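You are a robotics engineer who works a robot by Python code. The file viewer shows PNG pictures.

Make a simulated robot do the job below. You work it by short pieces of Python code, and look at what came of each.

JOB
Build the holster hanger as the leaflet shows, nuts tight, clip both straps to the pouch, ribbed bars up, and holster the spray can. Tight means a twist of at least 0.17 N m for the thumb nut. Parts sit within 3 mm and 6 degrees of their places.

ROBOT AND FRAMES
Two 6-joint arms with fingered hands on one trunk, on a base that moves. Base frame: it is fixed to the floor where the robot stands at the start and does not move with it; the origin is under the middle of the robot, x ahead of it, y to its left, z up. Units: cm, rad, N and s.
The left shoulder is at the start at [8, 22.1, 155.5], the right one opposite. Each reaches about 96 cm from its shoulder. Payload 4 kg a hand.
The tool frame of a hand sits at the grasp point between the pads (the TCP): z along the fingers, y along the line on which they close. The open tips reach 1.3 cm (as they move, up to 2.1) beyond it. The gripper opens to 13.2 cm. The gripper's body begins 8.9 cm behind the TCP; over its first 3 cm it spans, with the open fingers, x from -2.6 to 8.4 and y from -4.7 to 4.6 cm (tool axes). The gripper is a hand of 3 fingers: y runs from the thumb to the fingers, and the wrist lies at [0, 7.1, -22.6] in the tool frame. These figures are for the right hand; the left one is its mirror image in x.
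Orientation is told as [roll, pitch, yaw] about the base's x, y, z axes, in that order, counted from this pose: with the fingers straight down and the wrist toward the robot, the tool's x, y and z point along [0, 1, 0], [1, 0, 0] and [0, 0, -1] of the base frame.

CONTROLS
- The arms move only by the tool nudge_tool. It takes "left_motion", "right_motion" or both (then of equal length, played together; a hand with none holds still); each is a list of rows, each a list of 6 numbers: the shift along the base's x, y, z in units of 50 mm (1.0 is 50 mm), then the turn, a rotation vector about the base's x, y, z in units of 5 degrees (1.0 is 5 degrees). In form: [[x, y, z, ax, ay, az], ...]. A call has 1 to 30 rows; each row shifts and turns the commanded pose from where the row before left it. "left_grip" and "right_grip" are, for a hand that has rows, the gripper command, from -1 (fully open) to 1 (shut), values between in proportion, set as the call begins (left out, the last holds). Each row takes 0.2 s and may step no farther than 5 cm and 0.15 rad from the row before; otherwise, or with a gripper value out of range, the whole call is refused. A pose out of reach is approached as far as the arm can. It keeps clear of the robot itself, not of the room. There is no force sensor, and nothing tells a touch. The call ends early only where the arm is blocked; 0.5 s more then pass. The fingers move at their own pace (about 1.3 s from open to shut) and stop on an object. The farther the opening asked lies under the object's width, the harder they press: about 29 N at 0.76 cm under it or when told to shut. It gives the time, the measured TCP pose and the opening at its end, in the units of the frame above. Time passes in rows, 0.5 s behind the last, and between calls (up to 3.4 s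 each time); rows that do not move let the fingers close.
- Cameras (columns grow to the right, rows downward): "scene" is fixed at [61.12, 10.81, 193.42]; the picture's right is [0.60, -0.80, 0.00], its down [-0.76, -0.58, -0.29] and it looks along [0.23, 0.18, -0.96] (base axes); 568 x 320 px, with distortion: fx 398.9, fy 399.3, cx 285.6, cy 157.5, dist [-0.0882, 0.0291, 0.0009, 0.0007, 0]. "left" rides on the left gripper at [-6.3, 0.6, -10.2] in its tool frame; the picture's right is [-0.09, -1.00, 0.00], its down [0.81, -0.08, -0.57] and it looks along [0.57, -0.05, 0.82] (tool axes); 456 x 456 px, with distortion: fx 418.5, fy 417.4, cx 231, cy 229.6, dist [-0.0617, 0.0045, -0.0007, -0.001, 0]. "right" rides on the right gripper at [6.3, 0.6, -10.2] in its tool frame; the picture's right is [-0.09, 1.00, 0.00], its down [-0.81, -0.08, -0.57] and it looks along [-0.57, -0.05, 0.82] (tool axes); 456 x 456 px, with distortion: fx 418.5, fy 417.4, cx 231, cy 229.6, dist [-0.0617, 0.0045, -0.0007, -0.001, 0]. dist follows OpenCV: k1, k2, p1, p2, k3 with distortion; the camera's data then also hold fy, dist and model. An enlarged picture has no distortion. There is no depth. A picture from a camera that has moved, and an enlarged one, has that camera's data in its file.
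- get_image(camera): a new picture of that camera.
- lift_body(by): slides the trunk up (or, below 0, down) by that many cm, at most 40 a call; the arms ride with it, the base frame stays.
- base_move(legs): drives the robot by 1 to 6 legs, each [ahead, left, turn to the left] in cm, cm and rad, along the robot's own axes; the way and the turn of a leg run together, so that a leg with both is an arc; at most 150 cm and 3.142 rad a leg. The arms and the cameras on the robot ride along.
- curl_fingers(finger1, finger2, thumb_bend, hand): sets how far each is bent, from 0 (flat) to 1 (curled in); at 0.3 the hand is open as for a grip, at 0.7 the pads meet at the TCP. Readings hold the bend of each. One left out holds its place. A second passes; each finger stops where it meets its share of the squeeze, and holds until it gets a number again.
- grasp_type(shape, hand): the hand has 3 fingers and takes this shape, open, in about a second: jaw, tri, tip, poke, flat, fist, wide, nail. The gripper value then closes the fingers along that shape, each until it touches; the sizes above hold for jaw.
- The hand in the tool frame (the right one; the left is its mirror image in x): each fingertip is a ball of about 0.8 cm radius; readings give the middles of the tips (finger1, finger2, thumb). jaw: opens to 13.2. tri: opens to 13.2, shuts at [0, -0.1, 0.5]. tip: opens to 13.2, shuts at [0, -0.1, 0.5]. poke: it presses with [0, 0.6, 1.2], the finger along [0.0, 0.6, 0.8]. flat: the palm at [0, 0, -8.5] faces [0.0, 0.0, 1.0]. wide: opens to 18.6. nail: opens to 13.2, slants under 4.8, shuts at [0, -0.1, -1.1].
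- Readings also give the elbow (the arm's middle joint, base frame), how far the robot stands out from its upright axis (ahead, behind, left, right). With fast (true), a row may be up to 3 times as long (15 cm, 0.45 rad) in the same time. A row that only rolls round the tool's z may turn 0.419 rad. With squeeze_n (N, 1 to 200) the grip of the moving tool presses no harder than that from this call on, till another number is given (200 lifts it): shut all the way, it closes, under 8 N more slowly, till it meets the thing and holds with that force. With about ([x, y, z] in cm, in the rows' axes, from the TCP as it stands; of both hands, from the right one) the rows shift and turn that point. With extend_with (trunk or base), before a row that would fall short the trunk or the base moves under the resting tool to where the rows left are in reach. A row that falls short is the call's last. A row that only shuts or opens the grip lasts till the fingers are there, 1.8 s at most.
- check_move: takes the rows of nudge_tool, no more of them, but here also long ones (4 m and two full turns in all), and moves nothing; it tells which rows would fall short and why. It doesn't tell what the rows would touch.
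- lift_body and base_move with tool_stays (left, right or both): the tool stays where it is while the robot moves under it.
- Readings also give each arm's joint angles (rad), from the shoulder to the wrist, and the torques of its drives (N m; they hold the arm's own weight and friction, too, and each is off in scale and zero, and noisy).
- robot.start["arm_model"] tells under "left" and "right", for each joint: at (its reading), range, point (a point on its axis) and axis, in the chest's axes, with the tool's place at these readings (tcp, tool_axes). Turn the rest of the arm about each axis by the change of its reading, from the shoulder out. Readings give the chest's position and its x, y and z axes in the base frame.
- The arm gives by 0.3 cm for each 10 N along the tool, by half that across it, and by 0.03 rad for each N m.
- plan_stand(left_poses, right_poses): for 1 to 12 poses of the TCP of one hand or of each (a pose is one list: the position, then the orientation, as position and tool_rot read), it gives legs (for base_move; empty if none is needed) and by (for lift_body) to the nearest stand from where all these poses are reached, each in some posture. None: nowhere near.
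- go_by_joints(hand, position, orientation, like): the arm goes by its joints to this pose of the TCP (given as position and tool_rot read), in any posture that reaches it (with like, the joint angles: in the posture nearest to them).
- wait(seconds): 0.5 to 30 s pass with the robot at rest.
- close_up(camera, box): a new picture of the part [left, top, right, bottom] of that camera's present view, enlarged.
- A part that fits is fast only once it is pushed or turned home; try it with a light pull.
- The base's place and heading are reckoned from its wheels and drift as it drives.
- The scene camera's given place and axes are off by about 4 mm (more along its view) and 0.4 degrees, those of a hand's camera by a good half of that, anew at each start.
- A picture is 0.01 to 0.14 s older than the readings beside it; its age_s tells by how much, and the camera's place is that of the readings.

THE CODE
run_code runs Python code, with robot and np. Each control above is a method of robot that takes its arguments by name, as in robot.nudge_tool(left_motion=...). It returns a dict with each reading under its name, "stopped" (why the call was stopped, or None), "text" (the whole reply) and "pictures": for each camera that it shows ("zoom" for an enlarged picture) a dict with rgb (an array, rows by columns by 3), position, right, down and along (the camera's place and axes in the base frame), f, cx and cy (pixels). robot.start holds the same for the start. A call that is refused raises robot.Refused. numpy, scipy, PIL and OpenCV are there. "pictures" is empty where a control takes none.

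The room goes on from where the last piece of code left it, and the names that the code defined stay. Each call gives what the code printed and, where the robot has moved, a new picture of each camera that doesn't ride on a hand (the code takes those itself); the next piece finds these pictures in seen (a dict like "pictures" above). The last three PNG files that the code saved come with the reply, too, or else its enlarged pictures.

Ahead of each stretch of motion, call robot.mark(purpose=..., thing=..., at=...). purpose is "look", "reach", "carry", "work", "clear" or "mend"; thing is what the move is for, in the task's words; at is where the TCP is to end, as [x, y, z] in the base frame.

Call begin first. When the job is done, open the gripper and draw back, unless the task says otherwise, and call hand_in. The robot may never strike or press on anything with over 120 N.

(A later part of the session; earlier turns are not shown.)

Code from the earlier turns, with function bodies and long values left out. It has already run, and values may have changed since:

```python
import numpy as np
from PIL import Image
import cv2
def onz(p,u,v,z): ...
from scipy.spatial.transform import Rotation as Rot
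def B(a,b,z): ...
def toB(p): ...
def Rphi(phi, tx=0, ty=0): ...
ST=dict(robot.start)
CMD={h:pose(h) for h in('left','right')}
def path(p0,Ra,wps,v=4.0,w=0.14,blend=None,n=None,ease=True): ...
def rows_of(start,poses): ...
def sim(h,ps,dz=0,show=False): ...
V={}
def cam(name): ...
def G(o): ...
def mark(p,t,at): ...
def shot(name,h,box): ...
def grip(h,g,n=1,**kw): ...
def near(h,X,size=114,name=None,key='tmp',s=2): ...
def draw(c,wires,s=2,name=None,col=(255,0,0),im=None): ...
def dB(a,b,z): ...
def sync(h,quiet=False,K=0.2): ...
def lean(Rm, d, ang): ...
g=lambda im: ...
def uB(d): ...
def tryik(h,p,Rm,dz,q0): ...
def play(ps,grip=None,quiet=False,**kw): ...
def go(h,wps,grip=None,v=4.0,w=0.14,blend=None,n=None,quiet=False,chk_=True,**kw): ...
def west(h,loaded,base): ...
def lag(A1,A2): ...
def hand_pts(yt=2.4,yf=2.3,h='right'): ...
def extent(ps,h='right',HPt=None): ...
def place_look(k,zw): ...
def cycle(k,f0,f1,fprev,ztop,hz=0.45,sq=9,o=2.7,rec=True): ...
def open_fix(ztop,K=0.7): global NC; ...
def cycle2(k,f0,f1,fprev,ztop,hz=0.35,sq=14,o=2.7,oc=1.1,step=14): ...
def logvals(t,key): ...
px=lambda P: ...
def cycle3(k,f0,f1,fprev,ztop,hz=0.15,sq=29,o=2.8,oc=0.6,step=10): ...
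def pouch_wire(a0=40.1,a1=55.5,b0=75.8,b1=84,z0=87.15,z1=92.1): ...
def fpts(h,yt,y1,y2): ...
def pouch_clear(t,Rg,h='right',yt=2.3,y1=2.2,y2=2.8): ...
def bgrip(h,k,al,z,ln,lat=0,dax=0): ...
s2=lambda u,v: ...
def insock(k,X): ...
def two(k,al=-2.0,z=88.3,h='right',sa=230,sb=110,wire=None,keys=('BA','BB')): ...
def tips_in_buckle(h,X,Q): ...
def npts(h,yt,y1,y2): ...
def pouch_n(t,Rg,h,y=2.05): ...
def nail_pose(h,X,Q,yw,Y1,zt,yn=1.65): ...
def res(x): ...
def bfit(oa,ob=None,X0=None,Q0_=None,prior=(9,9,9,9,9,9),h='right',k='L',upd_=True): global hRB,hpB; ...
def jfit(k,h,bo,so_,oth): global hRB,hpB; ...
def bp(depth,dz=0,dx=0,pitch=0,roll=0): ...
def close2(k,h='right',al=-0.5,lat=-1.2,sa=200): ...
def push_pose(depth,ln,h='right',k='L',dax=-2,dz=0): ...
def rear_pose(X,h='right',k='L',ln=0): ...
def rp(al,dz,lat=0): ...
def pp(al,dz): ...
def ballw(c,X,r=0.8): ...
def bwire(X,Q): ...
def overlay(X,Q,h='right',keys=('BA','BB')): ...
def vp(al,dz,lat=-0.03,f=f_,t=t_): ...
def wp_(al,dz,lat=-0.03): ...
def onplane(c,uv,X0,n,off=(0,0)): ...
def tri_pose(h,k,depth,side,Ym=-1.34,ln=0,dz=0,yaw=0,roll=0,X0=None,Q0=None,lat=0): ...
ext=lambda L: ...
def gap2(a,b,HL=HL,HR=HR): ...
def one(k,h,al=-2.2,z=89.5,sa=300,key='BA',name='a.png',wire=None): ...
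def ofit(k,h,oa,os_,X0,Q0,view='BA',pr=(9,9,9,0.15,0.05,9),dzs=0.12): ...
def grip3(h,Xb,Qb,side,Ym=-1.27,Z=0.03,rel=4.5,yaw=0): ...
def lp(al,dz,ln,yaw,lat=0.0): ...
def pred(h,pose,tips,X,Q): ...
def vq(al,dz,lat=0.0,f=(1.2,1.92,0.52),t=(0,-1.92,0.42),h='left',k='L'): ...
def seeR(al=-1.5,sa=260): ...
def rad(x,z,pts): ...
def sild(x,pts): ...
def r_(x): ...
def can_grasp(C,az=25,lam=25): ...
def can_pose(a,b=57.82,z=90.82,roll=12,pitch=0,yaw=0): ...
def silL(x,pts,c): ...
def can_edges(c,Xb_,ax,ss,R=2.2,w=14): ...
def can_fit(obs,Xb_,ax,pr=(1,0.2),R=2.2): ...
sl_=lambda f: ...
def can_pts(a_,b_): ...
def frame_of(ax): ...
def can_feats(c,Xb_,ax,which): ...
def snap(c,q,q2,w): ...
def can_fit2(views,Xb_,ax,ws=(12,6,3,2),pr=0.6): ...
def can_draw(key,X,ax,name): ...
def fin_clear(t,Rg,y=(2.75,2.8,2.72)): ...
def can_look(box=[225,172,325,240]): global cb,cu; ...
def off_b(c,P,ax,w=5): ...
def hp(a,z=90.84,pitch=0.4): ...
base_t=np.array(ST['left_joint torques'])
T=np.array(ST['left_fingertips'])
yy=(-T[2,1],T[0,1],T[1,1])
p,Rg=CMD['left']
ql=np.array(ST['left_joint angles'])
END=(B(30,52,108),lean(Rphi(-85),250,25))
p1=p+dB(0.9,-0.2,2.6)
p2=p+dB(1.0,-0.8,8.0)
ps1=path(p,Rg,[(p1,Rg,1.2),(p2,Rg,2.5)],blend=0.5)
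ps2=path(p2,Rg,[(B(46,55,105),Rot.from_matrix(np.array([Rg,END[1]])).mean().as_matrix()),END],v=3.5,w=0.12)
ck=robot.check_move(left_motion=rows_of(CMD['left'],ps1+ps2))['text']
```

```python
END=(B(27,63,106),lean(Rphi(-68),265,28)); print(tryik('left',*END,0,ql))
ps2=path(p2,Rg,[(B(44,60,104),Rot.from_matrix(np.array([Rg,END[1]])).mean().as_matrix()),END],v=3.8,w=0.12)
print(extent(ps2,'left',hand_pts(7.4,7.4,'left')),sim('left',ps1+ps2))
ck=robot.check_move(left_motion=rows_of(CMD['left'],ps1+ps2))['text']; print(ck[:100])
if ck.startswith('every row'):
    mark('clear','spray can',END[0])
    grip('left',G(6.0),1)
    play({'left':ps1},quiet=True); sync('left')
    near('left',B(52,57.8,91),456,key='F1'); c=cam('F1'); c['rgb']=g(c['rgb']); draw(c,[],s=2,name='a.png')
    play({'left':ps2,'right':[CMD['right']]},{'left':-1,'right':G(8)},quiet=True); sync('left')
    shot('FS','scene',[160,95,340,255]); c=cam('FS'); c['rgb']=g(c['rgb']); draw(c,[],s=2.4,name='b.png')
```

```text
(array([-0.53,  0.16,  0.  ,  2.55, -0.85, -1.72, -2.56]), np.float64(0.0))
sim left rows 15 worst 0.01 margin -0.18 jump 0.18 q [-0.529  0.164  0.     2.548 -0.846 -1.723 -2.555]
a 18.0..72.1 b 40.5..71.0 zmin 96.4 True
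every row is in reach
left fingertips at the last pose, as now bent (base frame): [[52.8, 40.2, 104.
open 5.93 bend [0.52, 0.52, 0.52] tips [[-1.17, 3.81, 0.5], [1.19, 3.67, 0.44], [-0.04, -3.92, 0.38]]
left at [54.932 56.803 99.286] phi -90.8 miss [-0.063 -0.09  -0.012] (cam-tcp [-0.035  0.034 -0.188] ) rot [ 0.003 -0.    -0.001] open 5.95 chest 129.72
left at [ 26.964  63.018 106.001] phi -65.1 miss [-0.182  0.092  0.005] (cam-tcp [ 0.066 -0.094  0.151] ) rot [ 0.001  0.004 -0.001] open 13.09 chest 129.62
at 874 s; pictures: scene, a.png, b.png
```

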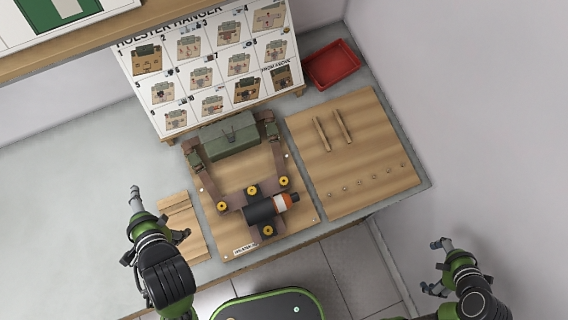

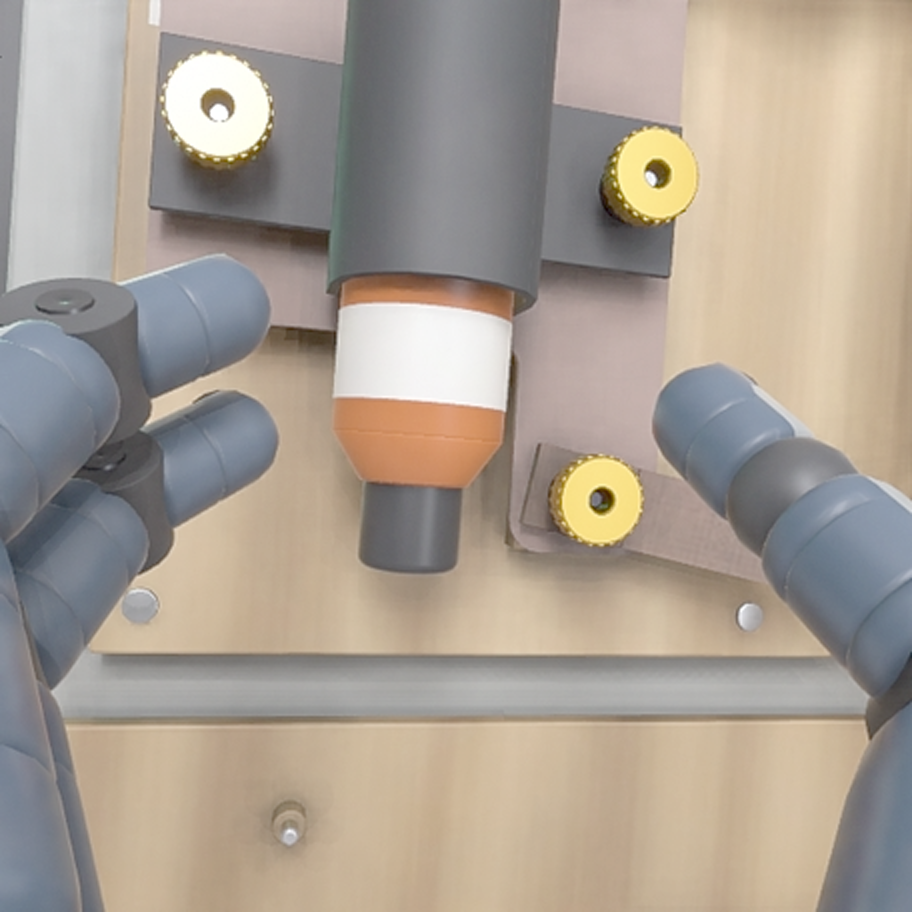

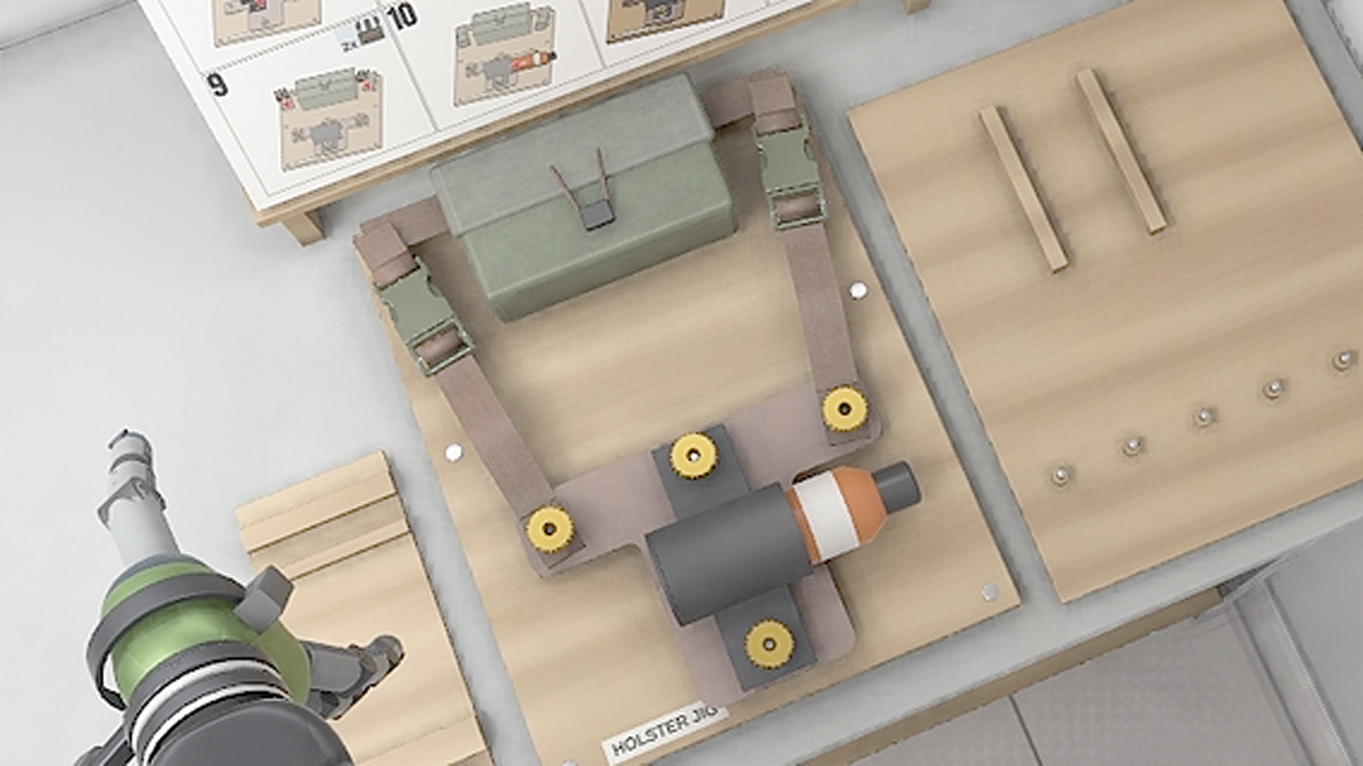

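```python
X,a_=can_fit2([(cam('F1'),{'sil':[(s_,2.2) for s_ in(8.6,9.2,9.8,10.7,11.0)]+[(s_,1.29) for s_ in(13.0,13.4,13.8)],'ring':[(8.11,2.2,62),(10.32,2.2,62)]},0.6,0)],B(43.95,57.82,90.68),uB(-0.6),ws=(8,4,2,2)); print('can bottom',toB(X).round(2),'axis',toB(a_))
shot('Z1','scene',[175,115,270,168]); shot('Z2','scene',[235,105,330,158]); shot('Z3','scene',[210,170,305,243]); shot('Z4','scene',[225,55,315,110])
im=np.vstack([np.hstack([g(V['Z1']['rgb'])[:315],g(V['Z2']['rgb'])[:315]]),np.hstack([g(V['Z3']['rgb'])[:315],g(V['Z4']['rgb'])[:315]])]); Image.fromarray(cv2.resize(im,None,fx=1.4,fy=1.4,interpolation=cv2.INTER_CUBIC)).save('a.png')
im=Image.open('/workdir/runs/start0/leaf_r.png'); print(im.size); im.save('b.png')
```

```text
n 38 median res 0.47 sd [0.023 0.027 0.08  0.007 0.014]
can bottom [43.98 57.67 90.85] axis [ 1.    -0.007 -0.012]
(2060, 1560)
at 874 s; pictures: a.png
```

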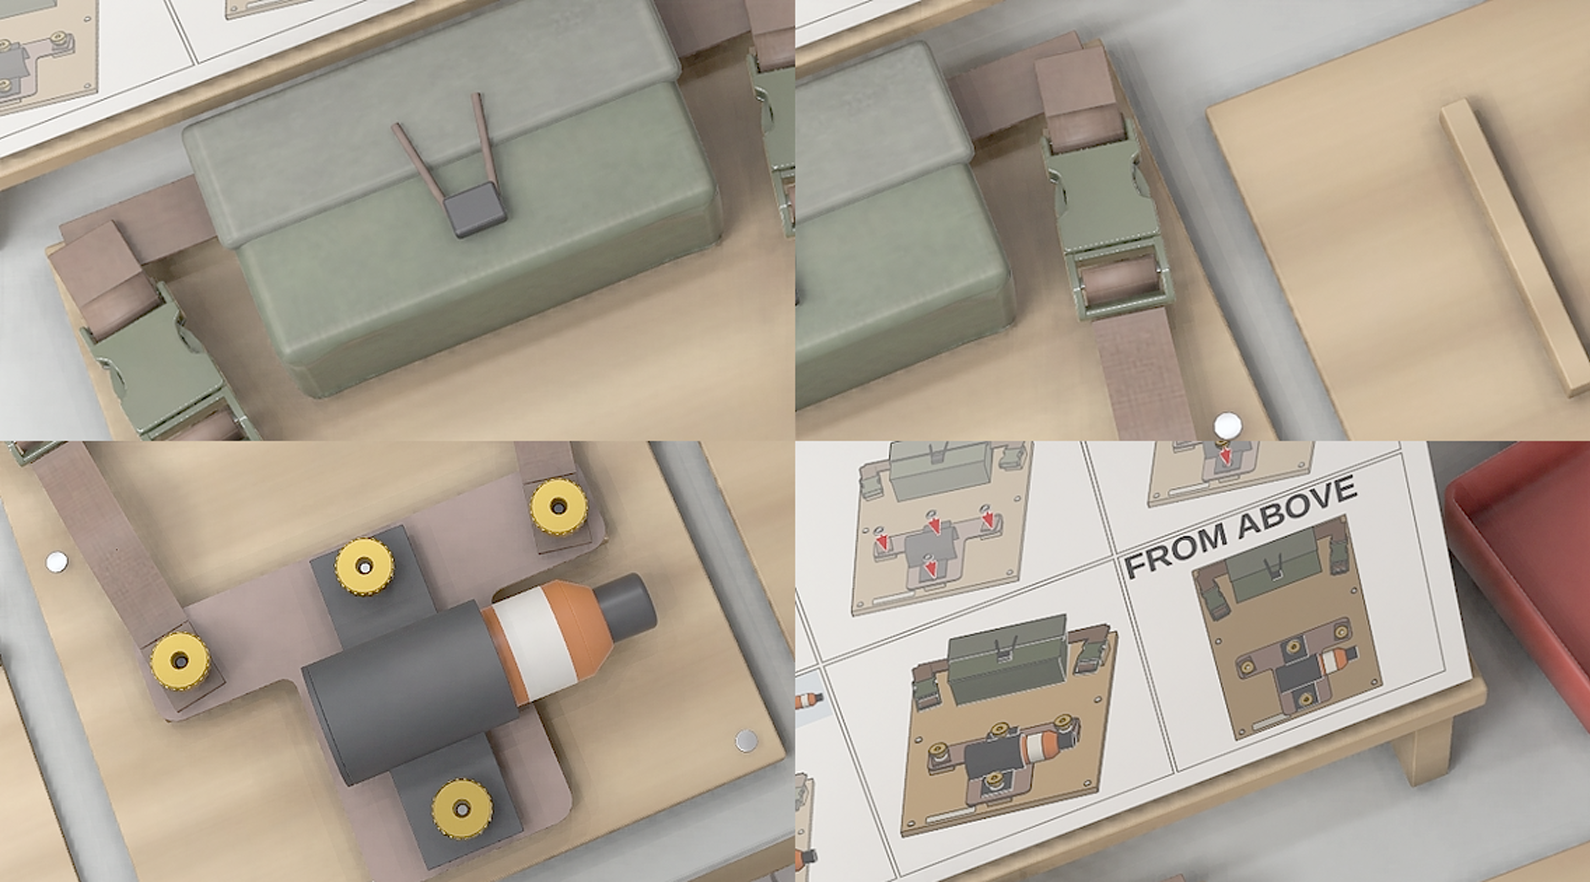

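```python
c=cam('Z3'); f_=lambda u,v,z:toB(onz(c,u/1.4,(v-441)/1.4,z))
for nm,a_,b_ in(('L back edge',(181,714),(224,686)),('R back edge',(539,553),(590,545))):
    d=f_(*b_,88.9)-f_(*a_,88.9); print(nm,np.degrees(np.arctan2(d[1],d[0])).round(1))
shot('Z5','scene',[262,62,304,96]); c5=cam('Z5'); im=g(c5['rgb'])
L=Image.open('/workdir/runs/start0/leaf_r.png'); w,h=L.size; L.crop((int(w*0.72),int(h*0.62),w,h)).resize((1150,1180),Image.BICUBIC).save('a.png')
```

```text
L back edge 11.2
R back edge -13.6
at 874 s; pictures: a.png
```

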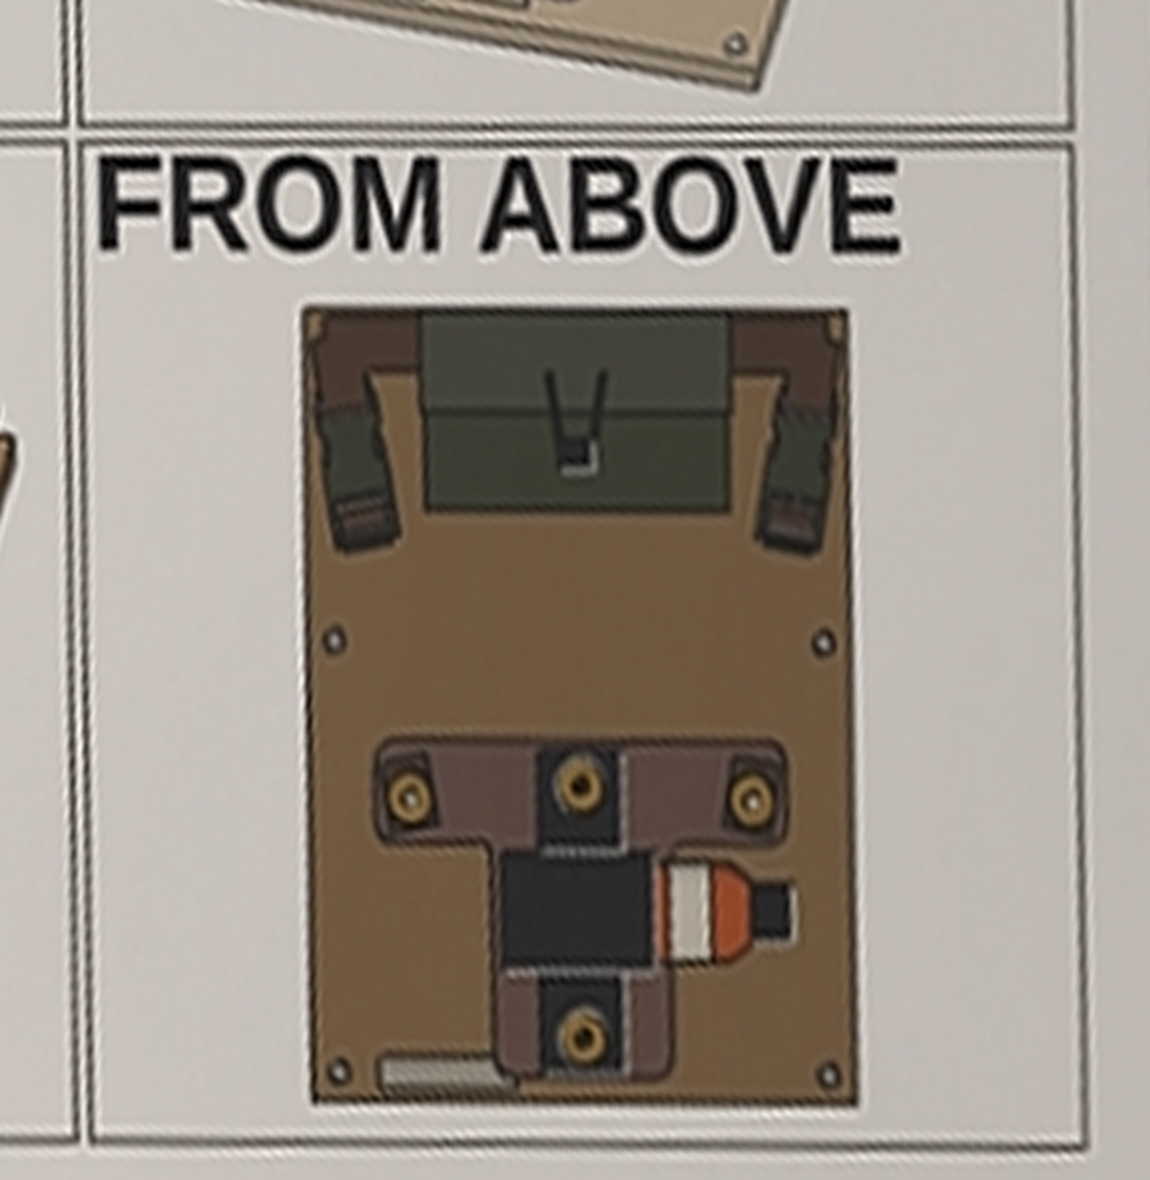

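Request:
hand_in()

```text
Handed in.
```

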